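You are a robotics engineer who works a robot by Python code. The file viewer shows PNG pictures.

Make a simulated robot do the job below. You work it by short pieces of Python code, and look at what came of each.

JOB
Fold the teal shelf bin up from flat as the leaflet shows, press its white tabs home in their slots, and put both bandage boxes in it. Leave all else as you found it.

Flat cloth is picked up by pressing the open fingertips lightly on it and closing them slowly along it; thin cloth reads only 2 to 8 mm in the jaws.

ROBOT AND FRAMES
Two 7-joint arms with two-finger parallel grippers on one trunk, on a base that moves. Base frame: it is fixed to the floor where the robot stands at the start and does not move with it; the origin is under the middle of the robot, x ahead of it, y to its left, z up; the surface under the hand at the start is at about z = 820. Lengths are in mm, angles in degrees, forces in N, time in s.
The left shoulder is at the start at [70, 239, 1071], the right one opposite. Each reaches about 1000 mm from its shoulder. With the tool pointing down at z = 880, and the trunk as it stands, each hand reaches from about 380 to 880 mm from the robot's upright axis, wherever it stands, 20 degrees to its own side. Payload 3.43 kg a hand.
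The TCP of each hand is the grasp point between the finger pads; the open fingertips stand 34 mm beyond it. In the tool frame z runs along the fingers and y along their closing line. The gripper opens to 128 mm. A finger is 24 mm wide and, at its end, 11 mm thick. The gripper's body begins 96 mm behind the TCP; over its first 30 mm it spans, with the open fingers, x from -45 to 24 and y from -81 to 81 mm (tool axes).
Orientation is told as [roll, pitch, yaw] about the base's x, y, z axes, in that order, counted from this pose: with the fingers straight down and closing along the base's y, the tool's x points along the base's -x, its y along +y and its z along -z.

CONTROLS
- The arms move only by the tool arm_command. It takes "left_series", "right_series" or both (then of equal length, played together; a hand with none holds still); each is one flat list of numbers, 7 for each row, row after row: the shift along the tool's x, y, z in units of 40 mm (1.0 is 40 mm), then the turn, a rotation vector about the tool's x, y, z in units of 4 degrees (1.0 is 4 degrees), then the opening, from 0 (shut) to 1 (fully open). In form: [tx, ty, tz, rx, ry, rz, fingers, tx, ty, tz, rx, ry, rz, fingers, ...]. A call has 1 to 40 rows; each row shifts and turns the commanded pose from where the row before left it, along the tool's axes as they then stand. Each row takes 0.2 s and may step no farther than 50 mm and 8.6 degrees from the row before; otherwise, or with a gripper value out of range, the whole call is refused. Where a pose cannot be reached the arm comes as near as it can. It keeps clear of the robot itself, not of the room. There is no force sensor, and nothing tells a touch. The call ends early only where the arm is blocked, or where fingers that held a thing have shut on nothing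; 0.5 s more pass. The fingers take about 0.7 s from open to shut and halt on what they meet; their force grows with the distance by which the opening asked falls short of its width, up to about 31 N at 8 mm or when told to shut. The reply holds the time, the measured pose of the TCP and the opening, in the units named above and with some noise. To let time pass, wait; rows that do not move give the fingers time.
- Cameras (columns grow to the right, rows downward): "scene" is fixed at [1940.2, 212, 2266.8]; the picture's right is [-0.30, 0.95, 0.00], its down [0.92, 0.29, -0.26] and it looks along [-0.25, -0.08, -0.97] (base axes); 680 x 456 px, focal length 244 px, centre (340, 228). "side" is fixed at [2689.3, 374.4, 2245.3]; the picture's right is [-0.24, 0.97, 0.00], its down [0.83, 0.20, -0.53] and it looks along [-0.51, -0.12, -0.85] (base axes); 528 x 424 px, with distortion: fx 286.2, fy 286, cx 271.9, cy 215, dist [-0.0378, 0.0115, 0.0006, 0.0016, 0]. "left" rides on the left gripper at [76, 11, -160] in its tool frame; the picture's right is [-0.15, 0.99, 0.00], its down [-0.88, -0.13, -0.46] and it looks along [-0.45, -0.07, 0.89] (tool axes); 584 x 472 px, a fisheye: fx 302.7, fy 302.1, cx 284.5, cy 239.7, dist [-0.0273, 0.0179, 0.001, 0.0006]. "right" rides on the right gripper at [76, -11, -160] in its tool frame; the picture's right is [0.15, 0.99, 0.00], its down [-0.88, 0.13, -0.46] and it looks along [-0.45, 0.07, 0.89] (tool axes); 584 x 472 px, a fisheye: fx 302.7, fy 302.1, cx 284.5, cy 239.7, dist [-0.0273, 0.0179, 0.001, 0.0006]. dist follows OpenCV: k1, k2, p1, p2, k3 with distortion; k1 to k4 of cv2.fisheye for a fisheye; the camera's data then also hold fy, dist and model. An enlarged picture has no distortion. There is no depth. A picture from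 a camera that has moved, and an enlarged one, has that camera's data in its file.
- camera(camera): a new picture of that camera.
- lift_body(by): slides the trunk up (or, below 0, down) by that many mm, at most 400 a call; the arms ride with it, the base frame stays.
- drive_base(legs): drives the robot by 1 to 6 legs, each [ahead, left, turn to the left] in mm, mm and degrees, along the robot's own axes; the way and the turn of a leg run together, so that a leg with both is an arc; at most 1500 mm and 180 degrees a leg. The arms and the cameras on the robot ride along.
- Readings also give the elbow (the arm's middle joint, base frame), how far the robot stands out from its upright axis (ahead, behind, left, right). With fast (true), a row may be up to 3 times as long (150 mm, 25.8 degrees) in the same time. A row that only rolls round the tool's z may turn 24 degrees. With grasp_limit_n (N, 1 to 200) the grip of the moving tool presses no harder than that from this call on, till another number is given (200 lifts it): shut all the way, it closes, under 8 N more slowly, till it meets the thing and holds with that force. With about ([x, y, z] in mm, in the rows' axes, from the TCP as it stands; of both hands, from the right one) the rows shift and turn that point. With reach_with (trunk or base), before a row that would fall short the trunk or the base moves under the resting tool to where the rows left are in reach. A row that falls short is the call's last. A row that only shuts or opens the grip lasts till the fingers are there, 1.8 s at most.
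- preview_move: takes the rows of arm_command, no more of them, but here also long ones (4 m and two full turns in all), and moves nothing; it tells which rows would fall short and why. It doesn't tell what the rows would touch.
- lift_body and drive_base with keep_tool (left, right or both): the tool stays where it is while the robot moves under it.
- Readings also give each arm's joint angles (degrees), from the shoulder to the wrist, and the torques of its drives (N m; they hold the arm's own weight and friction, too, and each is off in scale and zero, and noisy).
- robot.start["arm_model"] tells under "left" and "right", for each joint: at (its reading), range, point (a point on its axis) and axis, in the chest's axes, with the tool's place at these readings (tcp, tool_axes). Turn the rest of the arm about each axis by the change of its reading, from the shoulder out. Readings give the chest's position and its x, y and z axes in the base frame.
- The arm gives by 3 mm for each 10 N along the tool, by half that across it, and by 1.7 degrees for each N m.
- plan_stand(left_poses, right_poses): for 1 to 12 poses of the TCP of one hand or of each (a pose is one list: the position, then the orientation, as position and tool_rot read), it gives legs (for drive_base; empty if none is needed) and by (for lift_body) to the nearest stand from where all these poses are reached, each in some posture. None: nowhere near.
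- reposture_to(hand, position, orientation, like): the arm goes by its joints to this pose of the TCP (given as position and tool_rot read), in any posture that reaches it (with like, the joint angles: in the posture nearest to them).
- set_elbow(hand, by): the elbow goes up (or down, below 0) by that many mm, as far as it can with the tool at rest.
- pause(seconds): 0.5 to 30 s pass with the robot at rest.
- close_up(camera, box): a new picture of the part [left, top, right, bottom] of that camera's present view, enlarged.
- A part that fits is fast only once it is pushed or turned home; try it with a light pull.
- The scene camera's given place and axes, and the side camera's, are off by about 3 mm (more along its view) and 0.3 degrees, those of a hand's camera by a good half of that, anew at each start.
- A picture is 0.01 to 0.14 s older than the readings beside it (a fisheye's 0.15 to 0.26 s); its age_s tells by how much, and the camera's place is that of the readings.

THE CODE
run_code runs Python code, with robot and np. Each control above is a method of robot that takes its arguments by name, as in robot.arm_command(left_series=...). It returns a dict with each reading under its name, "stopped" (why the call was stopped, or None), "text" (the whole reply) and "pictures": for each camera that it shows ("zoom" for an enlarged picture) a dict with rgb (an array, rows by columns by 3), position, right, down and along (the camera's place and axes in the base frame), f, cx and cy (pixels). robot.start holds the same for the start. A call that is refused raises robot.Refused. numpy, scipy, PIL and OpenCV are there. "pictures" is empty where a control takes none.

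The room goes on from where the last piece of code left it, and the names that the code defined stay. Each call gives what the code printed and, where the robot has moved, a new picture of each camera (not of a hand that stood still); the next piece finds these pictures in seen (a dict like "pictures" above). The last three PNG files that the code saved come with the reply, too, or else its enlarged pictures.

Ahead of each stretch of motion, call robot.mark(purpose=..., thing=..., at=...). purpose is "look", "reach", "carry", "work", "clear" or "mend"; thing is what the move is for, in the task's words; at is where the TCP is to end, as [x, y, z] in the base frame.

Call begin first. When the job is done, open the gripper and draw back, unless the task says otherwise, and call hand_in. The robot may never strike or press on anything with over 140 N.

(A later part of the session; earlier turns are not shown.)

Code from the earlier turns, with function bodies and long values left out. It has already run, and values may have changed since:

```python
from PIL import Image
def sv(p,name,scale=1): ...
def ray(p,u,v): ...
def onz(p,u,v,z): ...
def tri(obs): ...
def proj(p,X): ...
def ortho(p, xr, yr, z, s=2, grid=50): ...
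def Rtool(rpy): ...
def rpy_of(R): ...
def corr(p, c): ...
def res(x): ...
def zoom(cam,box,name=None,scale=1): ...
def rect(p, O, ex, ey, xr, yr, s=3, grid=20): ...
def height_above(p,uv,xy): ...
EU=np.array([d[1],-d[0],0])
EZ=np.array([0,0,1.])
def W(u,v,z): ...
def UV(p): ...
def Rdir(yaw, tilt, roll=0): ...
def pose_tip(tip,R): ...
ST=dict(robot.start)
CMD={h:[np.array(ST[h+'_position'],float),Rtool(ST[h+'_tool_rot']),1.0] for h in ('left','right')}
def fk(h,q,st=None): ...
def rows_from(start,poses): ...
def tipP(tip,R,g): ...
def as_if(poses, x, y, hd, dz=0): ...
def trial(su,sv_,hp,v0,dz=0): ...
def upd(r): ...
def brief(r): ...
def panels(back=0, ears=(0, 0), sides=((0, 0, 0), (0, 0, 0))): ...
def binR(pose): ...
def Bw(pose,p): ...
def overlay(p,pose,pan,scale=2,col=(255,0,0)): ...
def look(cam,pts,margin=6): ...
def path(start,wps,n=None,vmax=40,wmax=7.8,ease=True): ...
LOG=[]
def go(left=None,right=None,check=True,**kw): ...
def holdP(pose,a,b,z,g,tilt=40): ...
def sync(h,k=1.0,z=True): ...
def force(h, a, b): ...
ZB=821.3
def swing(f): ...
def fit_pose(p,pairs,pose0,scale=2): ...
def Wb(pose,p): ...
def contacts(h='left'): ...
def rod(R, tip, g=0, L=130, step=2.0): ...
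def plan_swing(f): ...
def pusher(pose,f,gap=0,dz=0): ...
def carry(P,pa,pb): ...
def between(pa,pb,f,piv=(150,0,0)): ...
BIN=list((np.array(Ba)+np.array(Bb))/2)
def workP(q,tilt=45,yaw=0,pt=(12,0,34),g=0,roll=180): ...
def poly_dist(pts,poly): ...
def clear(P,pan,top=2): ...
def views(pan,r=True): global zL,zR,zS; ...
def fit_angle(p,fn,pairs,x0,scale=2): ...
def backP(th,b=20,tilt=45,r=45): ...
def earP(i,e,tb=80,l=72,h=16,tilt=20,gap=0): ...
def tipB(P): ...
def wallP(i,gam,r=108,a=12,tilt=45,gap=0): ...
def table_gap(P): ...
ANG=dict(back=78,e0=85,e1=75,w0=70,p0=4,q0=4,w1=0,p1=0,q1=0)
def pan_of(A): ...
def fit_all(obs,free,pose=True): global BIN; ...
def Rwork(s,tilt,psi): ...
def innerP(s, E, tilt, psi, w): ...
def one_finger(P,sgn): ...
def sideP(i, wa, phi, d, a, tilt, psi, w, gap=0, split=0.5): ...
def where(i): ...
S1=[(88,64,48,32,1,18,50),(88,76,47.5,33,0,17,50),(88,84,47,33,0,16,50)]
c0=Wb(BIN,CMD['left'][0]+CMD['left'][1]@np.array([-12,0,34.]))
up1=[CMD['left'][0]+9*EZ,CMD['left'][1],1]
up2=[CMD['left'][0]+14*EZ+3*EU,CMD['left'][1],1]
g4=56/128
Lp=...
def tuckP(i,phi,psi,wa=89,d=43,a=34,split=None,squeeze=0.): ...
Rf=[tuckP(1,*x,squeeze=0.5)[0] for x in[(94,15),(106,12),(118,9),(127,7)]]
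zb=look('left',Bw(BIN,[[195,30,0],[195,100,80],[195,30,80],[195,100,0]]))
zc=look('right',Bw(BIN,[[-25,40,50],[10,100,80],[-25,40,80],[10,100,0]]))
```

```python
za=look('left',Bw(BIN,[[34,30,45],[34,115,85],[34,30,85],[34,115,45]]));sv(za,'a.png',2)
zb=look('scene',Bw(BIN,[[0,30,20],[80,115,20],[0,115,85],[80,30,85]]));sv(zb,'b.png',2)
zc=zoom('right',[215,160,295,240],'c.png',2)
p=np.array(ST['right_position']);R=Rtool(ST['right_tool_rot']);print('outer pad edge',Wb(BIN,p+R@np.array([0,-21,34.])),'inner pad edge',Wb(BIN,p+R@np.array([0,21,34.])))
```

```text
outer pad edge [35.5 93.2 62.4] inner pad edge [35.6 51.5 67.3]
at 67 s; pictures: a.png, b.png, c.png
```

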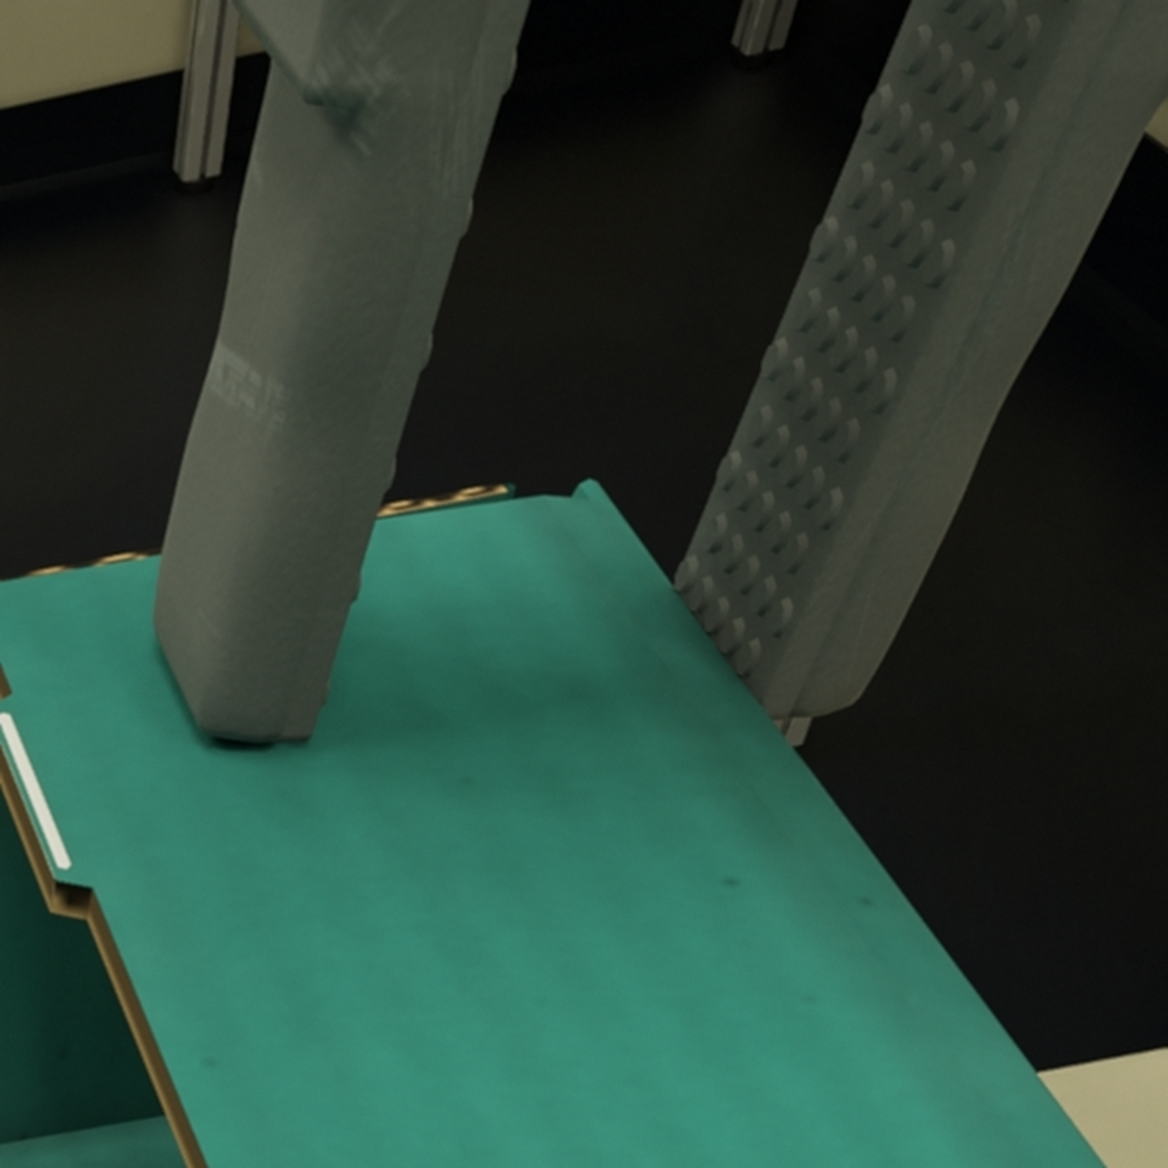

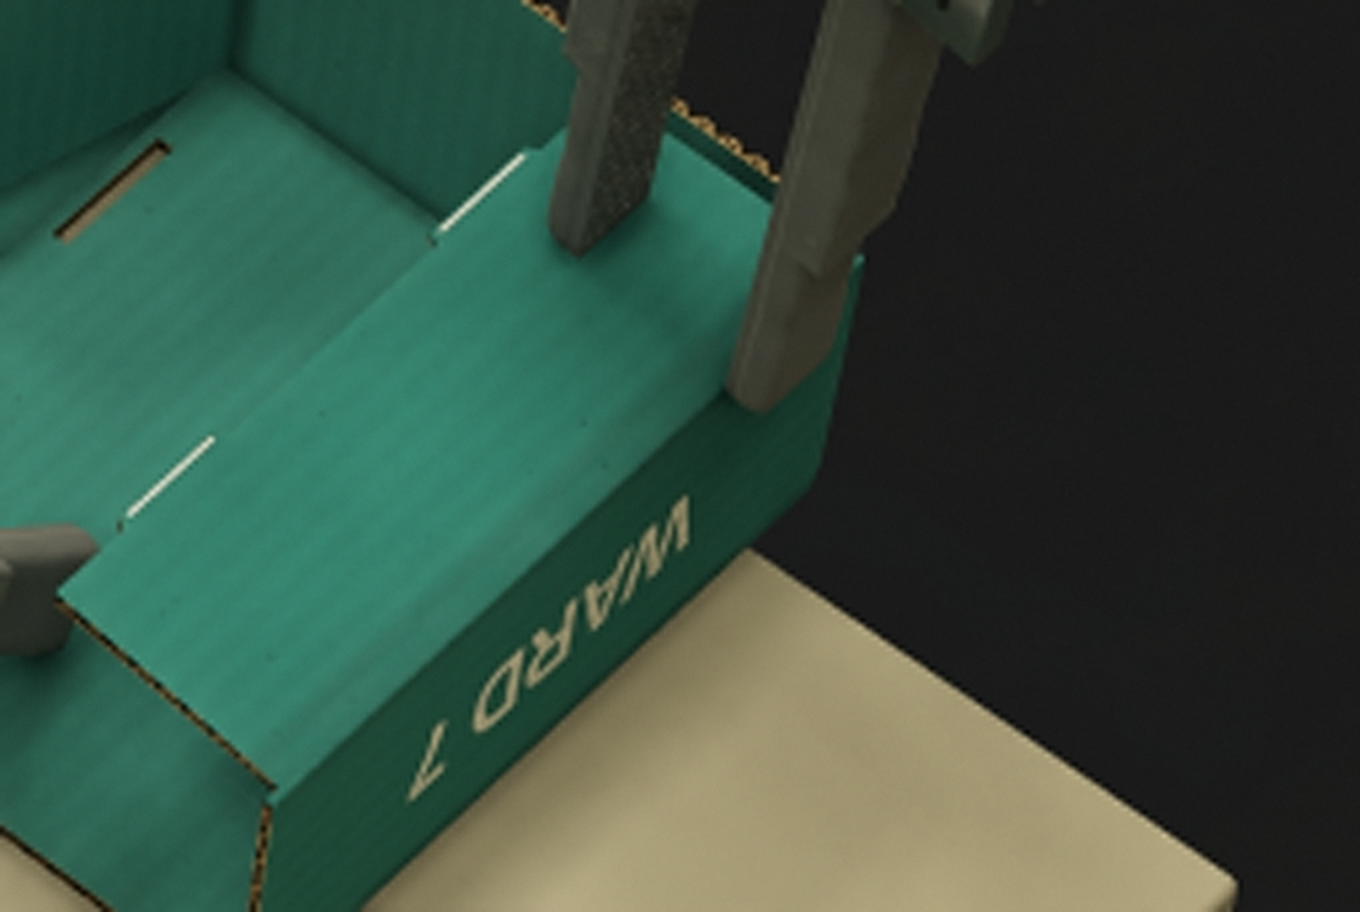

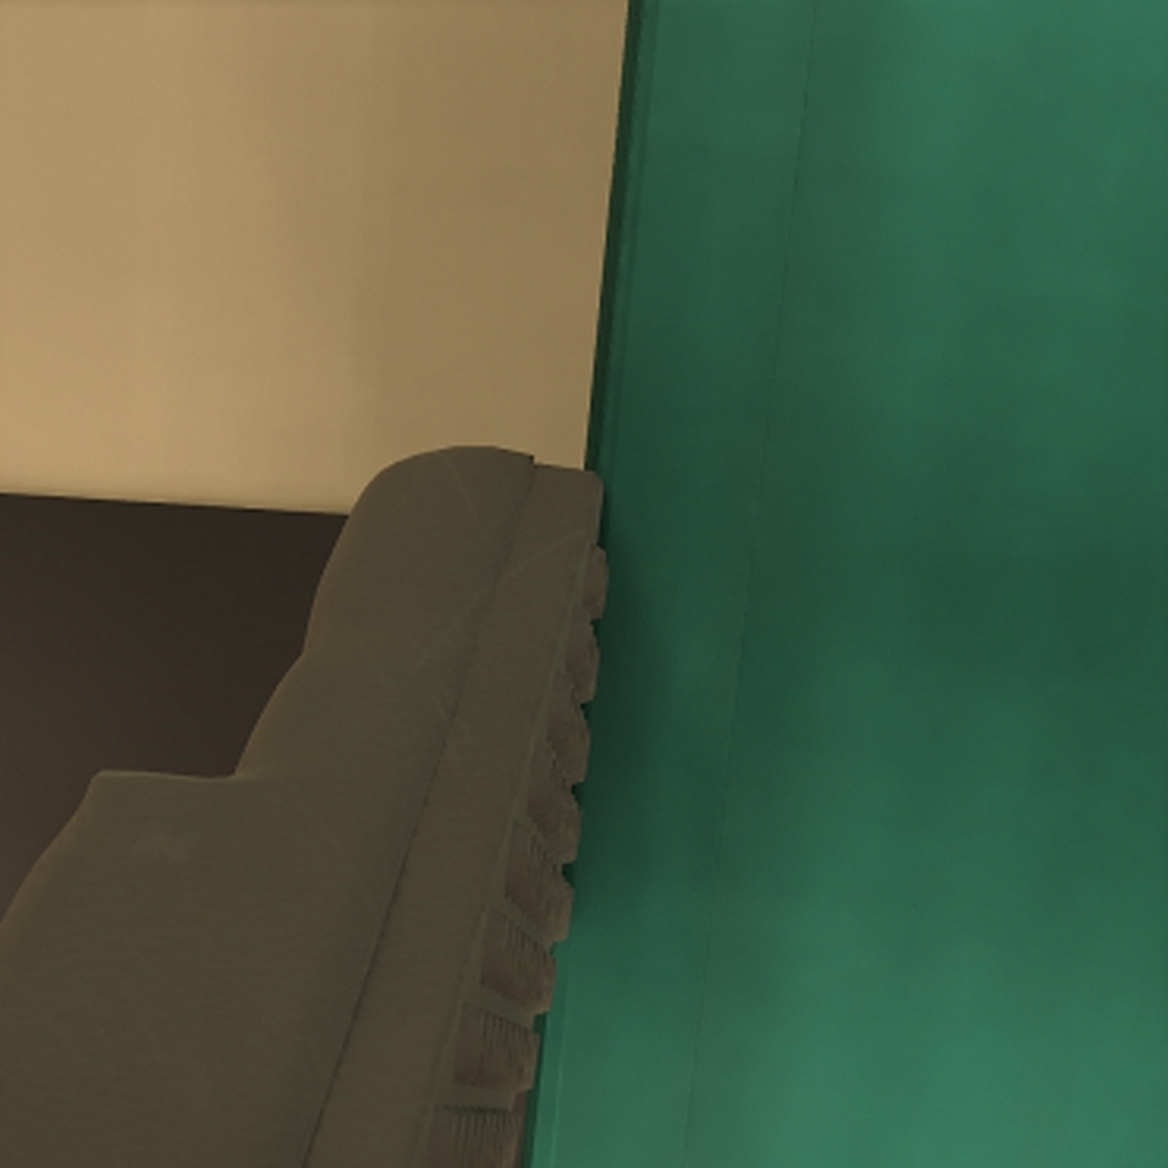

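```python
c=CMD['right'];LREF=LOG[-2]
Rf=[[c[0]+14*EZ,c[1],c[2]],[c[0]+27*EZ,c[1],c[2]],innerP(1,[34,47,70],0,7,49),innerP(1,[34,45,69],0,7,54),innerP(1,[34,45,64],0,7,54),innerP(1,[34,45,56],0,7,54)]
robot.mark(purpose='mend',thing='inner panel of the near side wall (free the outer fingertip)',at=[float(x) for x in Rf[-1][0]])
r=go(right=Rf)
print(force('right',LREF,LOG[-1]))
def edges(i):
    s=(-1,1)[i];p=np.array(ST['right_position']);R=Rtool(ST['right_tool_rot']);w=ST['right_width']/2
    print('outer pad edge',Wb(BIN,p+R@np.array([0,-s*w,34.])),'inner pad edge',Wb(BIN,p+R@np.array([0,s*w,34.])))
def views2(i):
    global zL,zb,zc
    s=(-1,1)[i]
    zL=zoom('left',[70,0,540,310]);Image.fromarray(overlay(zL,BIN,pan_of(ANG))).save('a.png')
    zb=look('left',Bw(BIN,[[195,30*s,0],[195,100*s,80],[195,30*s,80],[195,100*s,0]]));Image.fromarray(overlay(zb,BIN,pan_of(ANG))).save('b.png')
    zc=look('right',Bw(BIN,[[-25,40*s,50],[10,100*s,80],[-25,40*s,80],[10,100*s,0]]));Image.fromarray(overlay(zc,BIN,pan_of(ANG))).save('c.png')
ANG.update(back=85,e1=93,w1=89,p1=62,q1=42);edges(1);views2(1)
```

```text
{"right joints allow a turn about the tool's z of": [160.0, -180.0]}
stopped None t 68.8
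left tipUV [610.9  48.1 832.8] rot [-0.2, 55.7, -25.5] w 56.7 err [-0.3  1.1  8. ] 
   q [77.5, 19.8, -72.7, 46.9, -52.1, 86.1, -86.0] tq [19.68, -0.87, 4.74, -0.33, -1.95, 0.04, 0.36] elbow [844.4 376.8 990.4]
right tipUV [502.6 168.5 877. ] rot [7.4, -0.2, 154.7] w 54.6 err [ 0.1 -0.3  3. ] 
   q [95.5, 19.9, -85.0, 104.9, -90.6, 97.3, 14.2] tq [23.28, -0.83, 9.17, -0.28, 0.1, -0.68, 0.09] elbow [ 172.   165.  1114.6]
[-2.8 -0.9  0.1]
outer pad edge [34.1 98.6 52.2] inner pad edge [34.2 44.4 59.2]
at 69 s; pictures: scene, right, side, a.png, b.png, c.png
```

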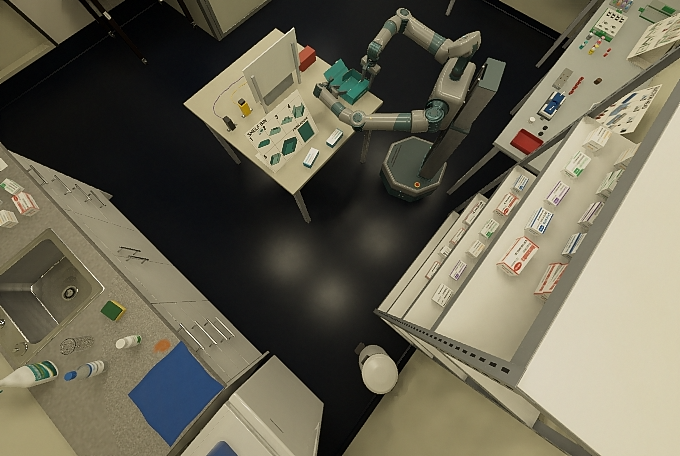

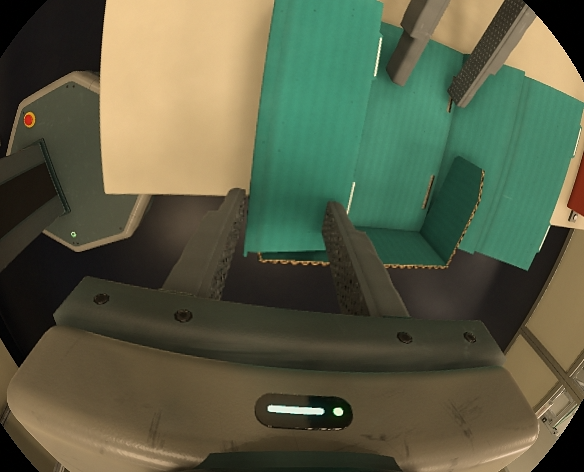

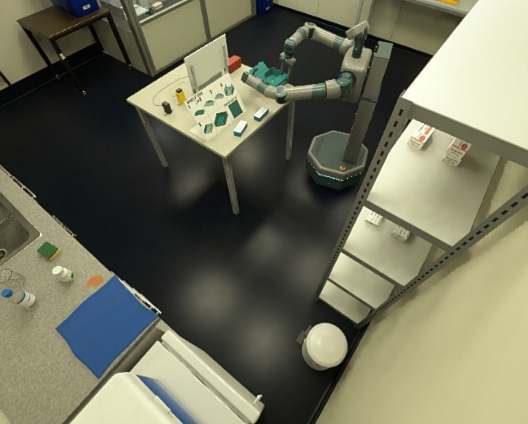

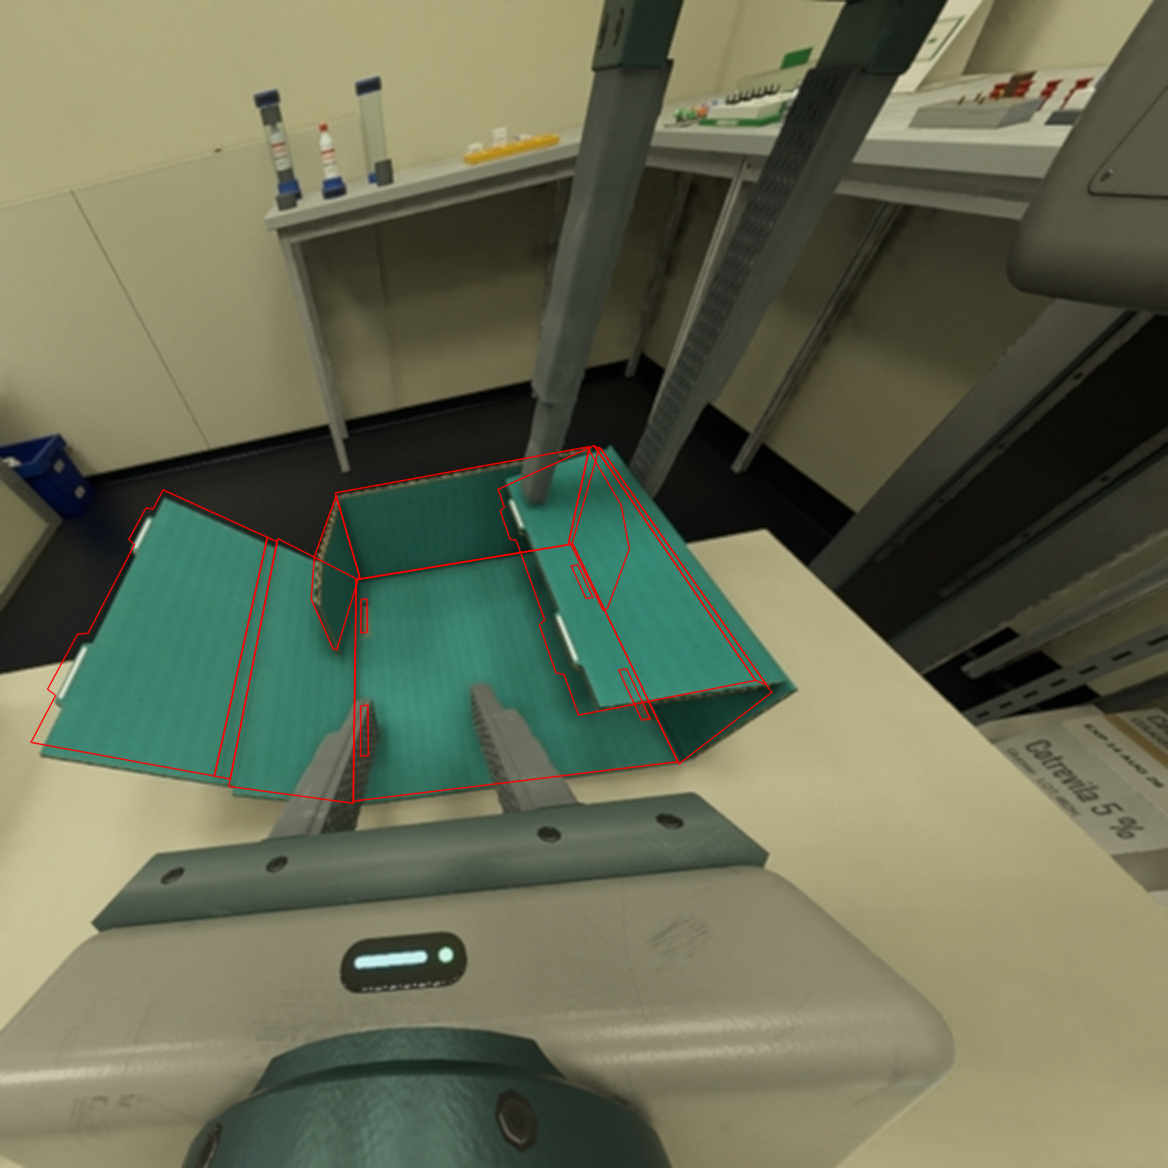

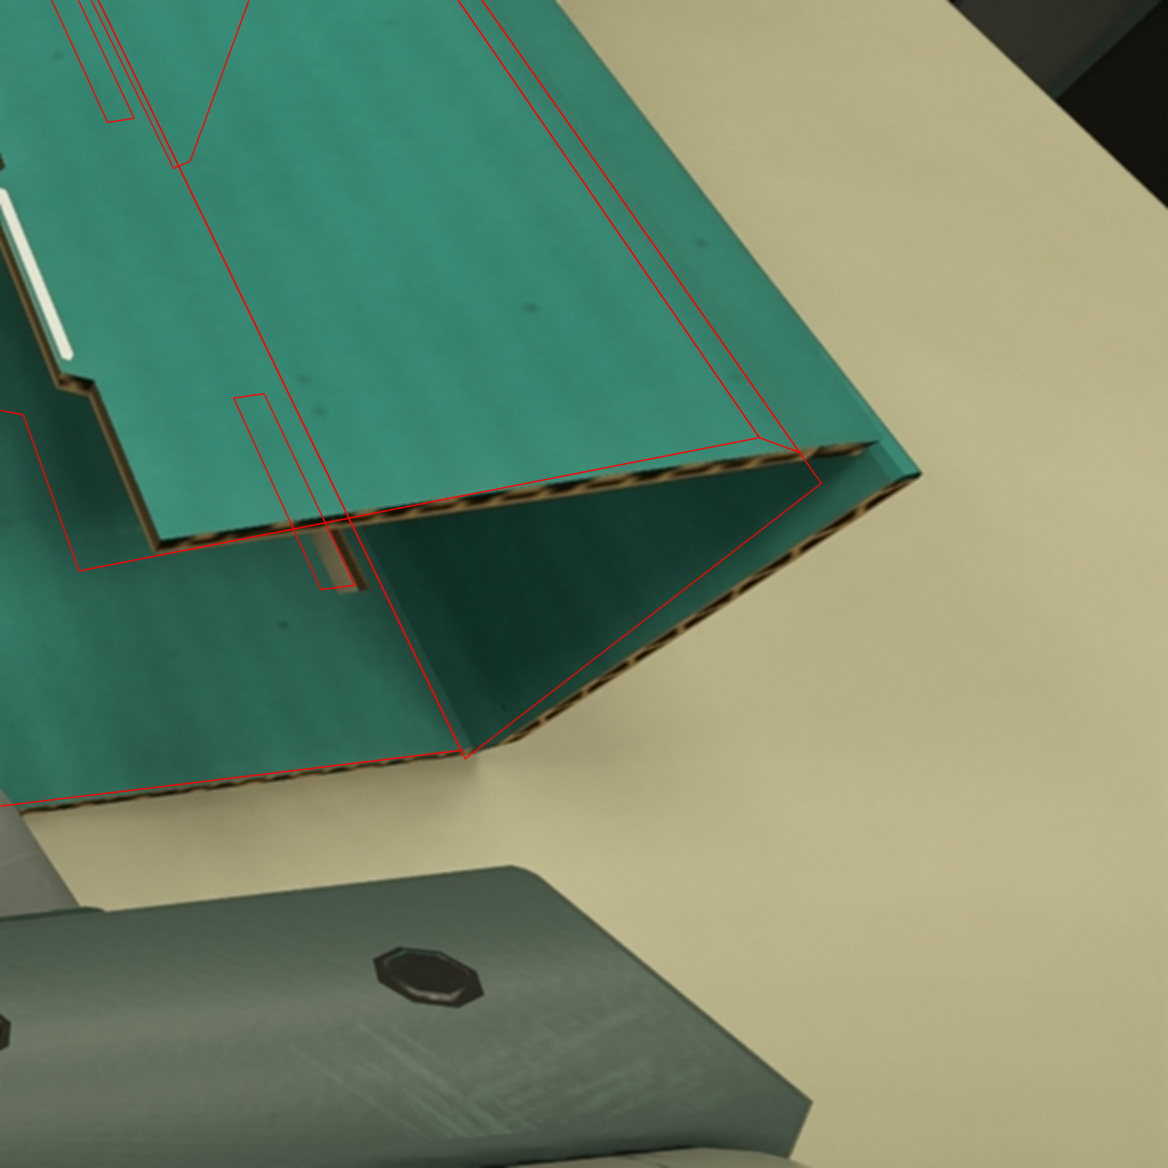

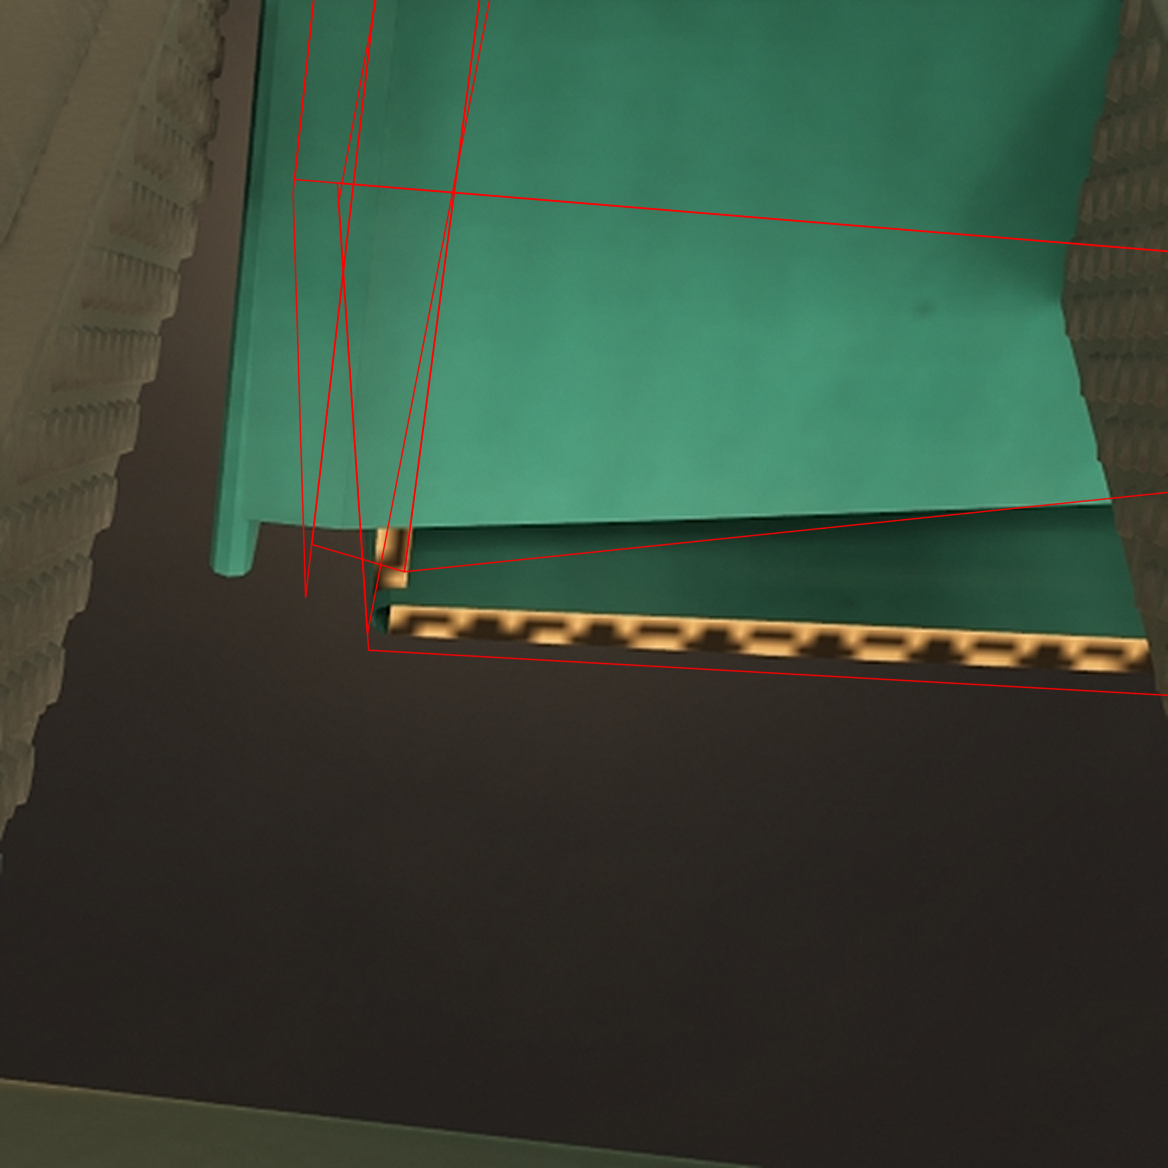

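```python
def low(P,dz): return [P[0]-dz*EZ,P[1],P[2]]
Rf=[]
for phi,psi,wa in[(112,6,85),(122,5,87),(132,4,88),(141,2,88)]:
    P,inf=tuckP(1,phi,psi,wa=wa,d=46,squeeze=0);print(inf);Rf.append(low(P,2))
robot.mark(purpose='work',thing='inner panel of the near side wall (roll it down over the ear)',at=[float(x) for x in tuckP(1,181,0,d=46)[0][0]])
r=go(right=Rf)
print(force('right',LREF,LOG[-1]))
ANG.update(back=88,e1=90,w1=87,p1=80,q1=60);edges(1);views2(1)
```

```text
{'E': array([34. , 43.8, 53.8]), 'w': np.float64(50.6)}
{'E': array([34. , 44.8, 44.4]), 'w': np.float64(47.4)}
{'E': array([34. , 48.3, 36.5]), 'w': np.float64(42.9)}
{'E': array([34. , 53.1, 30.8]), 'w': np.float64(37.9)}
{"right joints allow a turn about the tool's z of": [160.0, -180.0]}
stopped None t 70.2
left tipUV [610.9  48.1 832.8] rot [0.0, 55.7, -25.5] w 56.7 err [-0.4  1.1  8. ] 
   q [77.5, 19.8, -72.7, 46.8, -52.0, 86.1, -86.1] tq [19.37, -0.55, 4.22, -0.85, -2.21, -0.07, 0.29] elbow [846.5 378.8 988.2]
right tipUV [503.4 167.6 852.8] rot [2.3, -0.3, 154.9] w 38.1 err [ 0.8 -1.4  3.4] 
   q [92.5, 20.4, -85.0, 101.9, -89.0, 96.0, 10.8] tq [23.55, -0.32, 8.87, 0.31, 0.44, -0.36, 0.11] elbow [ 165.1  163.8 1093.4]
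[-1.4 -1.9 -0.3]
outer pad edge [34.8 89.6 30.8] inner pad edge [35.  51.6 32.3]
at 70 s; pictures: scene, right, side, a.png, b.png, c.png
```

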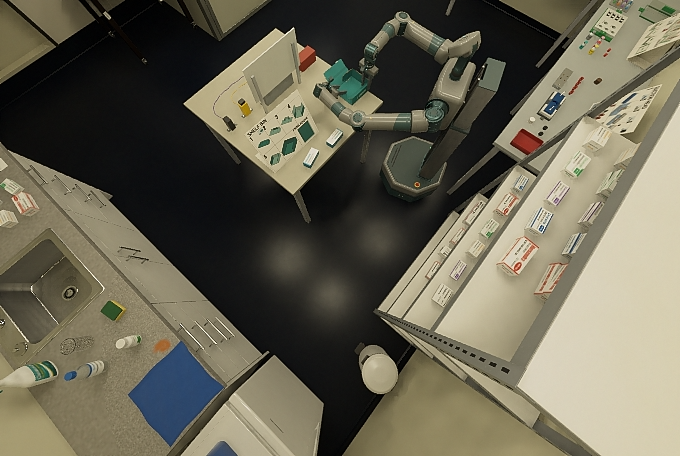

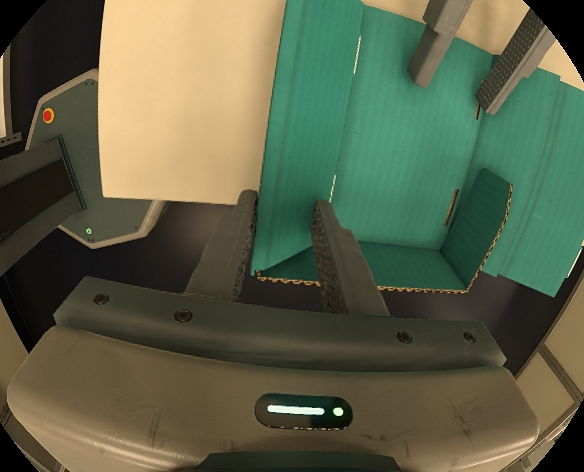

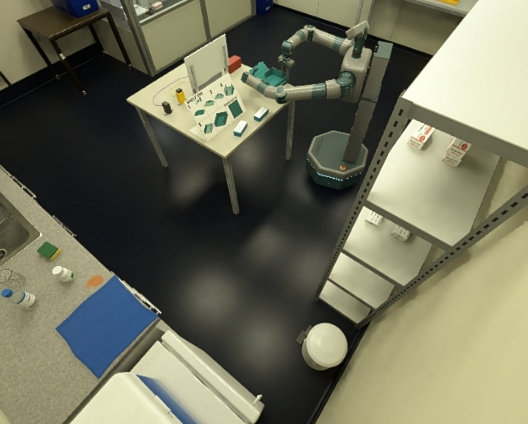

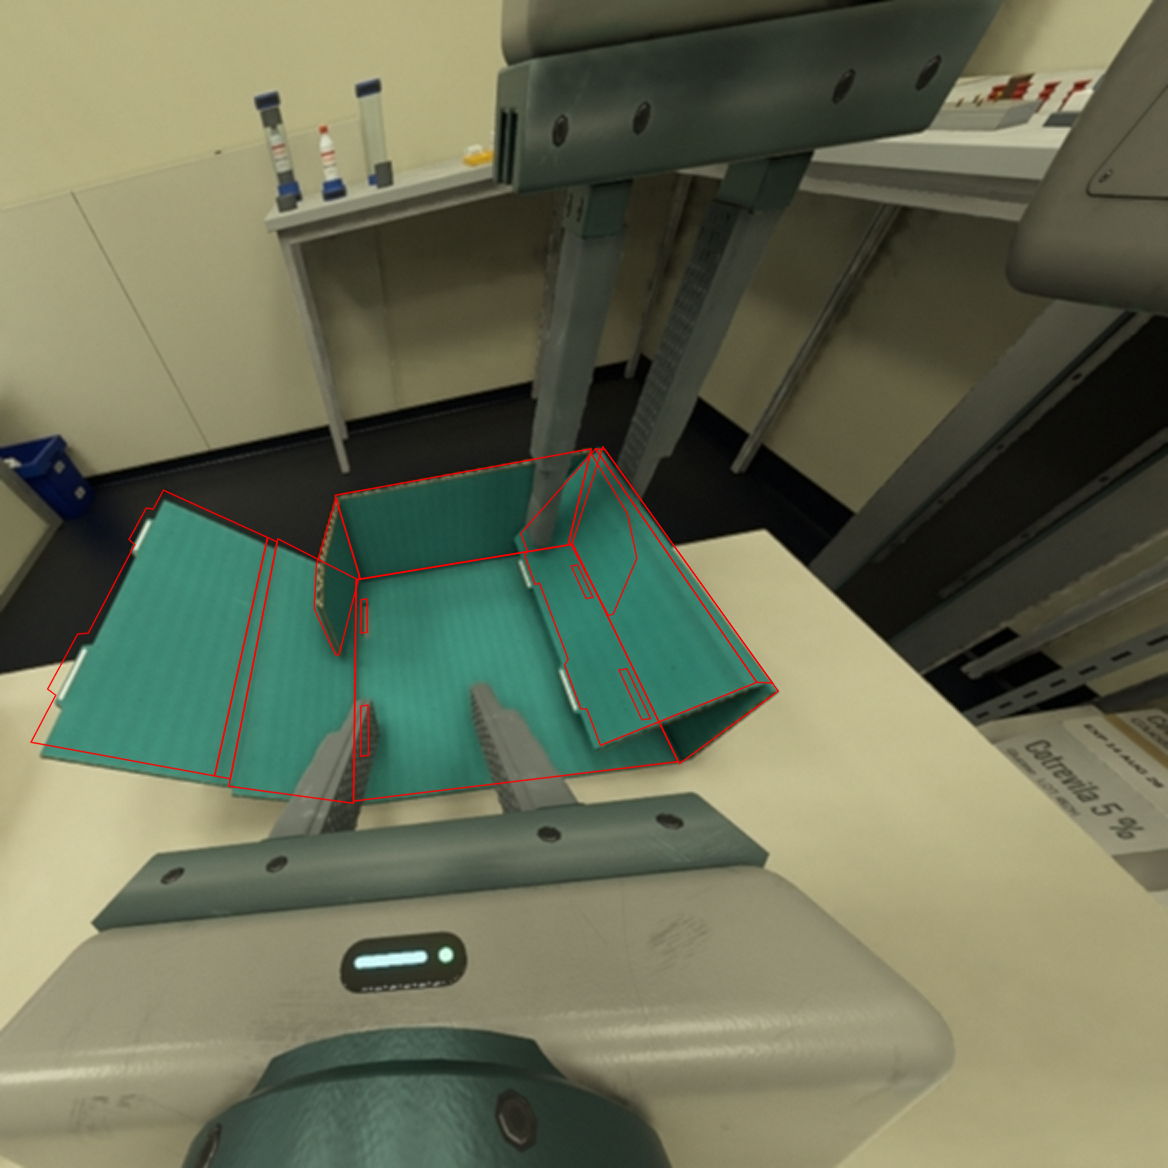

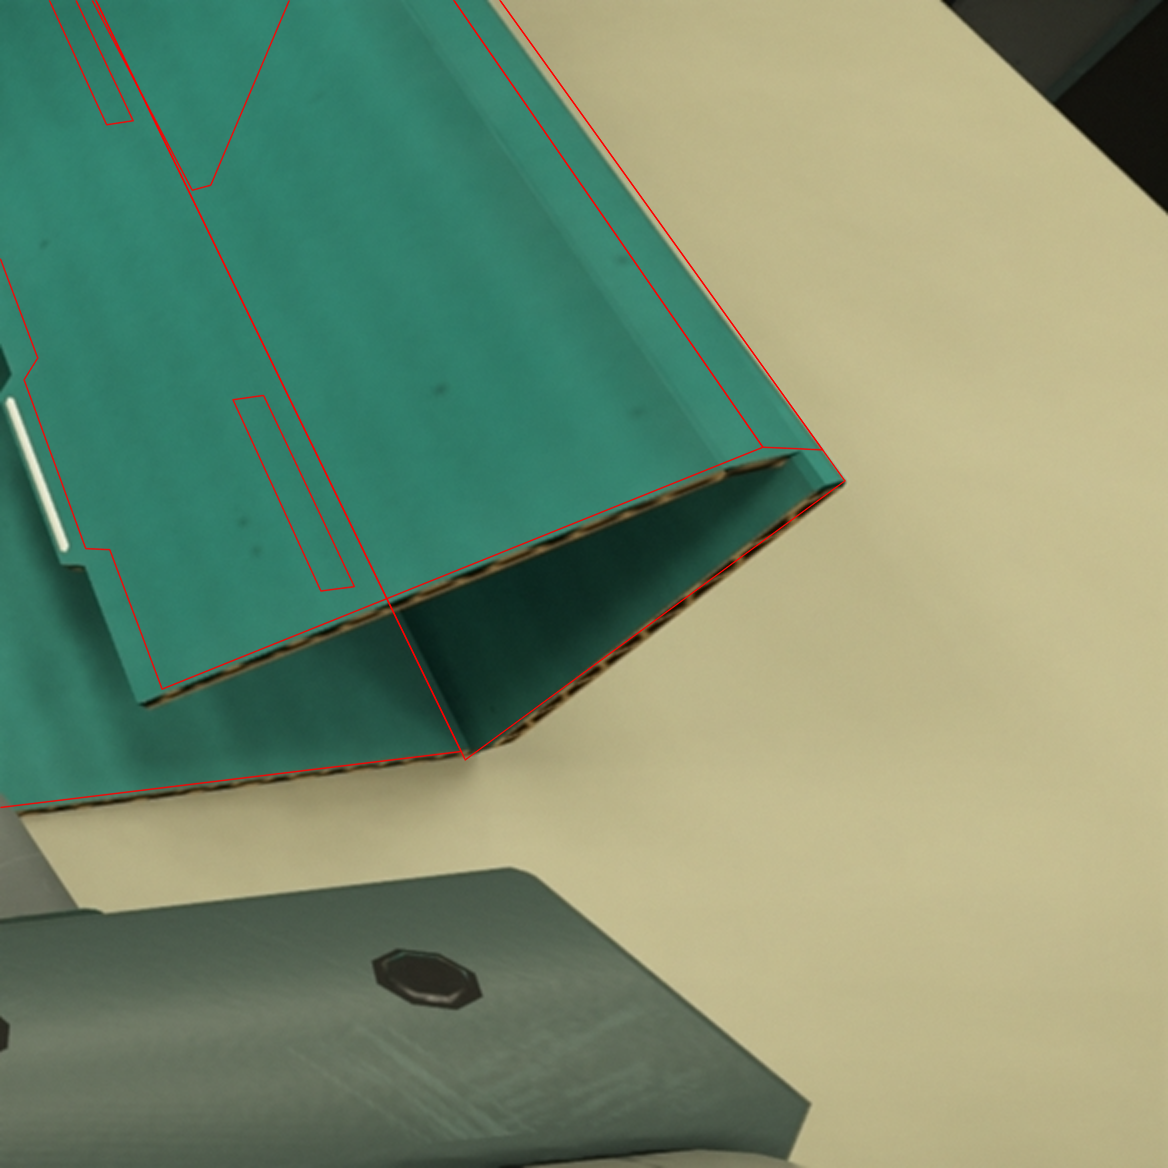

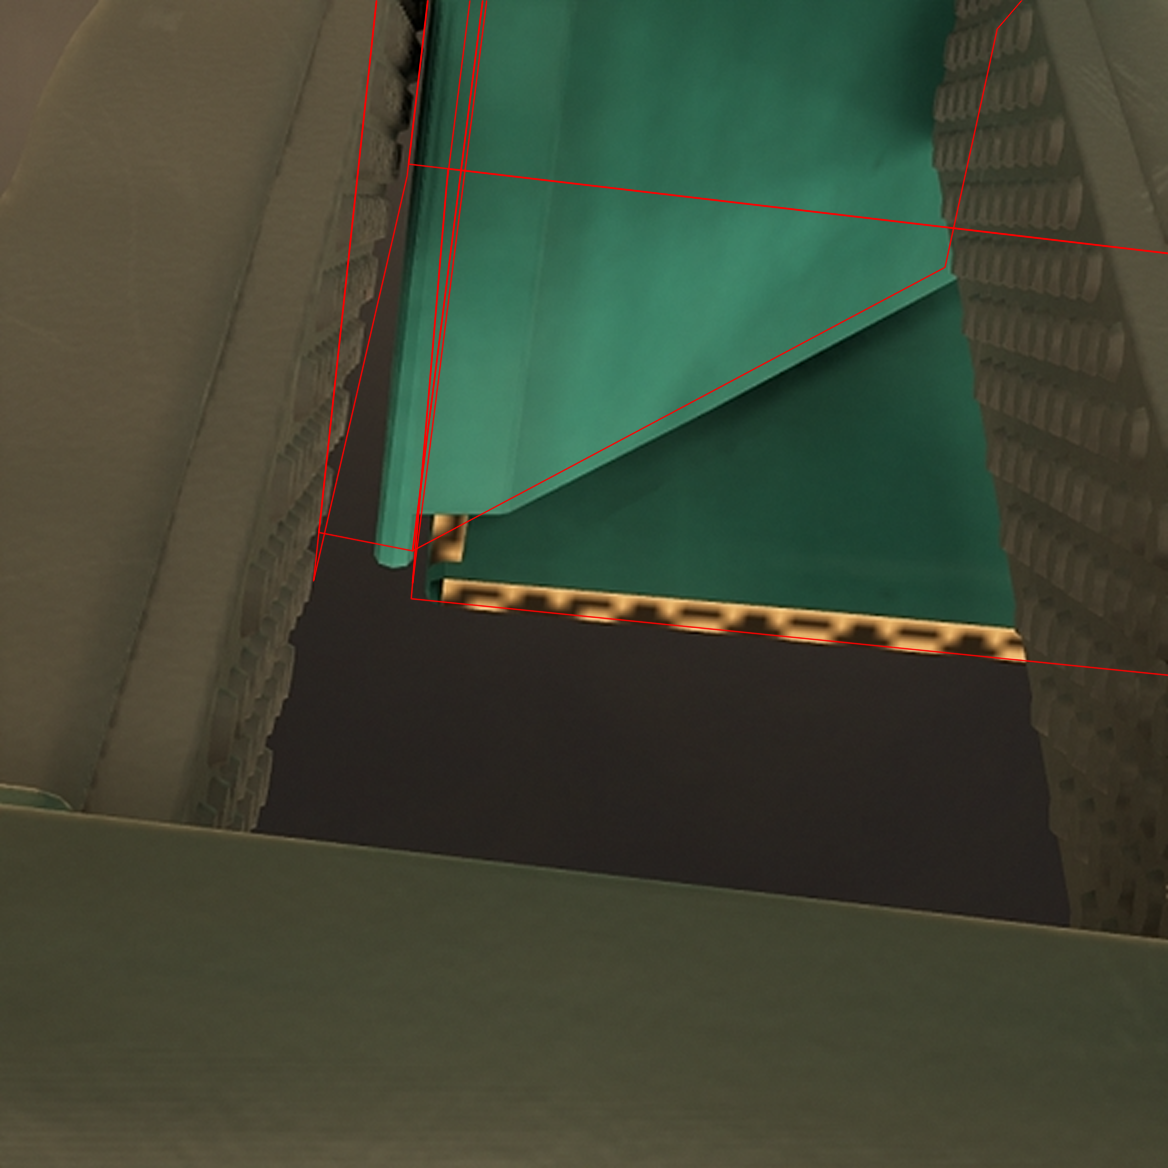

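```python
Rf=[]
for phi,psi,wa in[(150,1,88),(158,0,88),(165,0,88),(171,0,88)]:
    P,inf=tuckP(1,phi,psi,wa=89.5,d=46,squeeze=0.5);P[0]=P[0]+binR(BIN)@np.array([0,1.5,0]);print(inf);Rf.append(low(P,2))
r=go(right=Rf)
print(force('right',LREF,LOG[-1]))
ANG.update(back=88,e1=90,w1=89,p1=90,q1=79);edges(1);views2(1)
zb=look('left',Bw(BIN,[[195,60,0],[195,100,60],[20,60,0],[20,100,30]]));sv(zb,'b.png',2)
```

```text
{'E': array([34. , 58. , 25.2]), 'w': np.float64(32.1)}
{'E': array([34. , 63.6, 21.8]), 'w': np.float64(26.8)}
{'E': array([34. , 68.8, 19.6]), 'w': np.float64(21.6)}
{'E': array([34. , 73.5, 18.2]), 'w': np.float64(17.0)}
{"right joints allow a turn about the tool's z of": [160.0, -180.0]}
stopped None t 71.3
left tipUV [610.3  48.5 832.8] rot [0.0, 55.6, -25.5] w 56.7 err [-0.9  1.5  8. ] 
   q [77.5, 19.7, -72.7, 46.6, -52.0, 86.2, -86.2] tq [19.83, -0.71, 4.31, -0.37, -2.14, -0.19, 0.36] elbow [847.5 376.7 990.1]
right tipUV [503.5 174.2 848.2] rot [1.4, -0.2, 155.0] w 20.6 err [ 0.5 -6.3 10.7] 
   q [91.9, 20.3, -84.8, 102.1, -88.5, 95.8, 11.2] tq [14.27, -3.5, 2.69, 1.95, 2.07, -1.78, 0.31] elbow [ 166.2  162.8 1087. ]
[-5.4 -7.9 18. ]
outer pad edge [34.7 87.5 26.7] inner pad edge [34.8 66.9 27.2]
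at 71 s; pictures: scene, right, side, a.png, c.png, b.png
```

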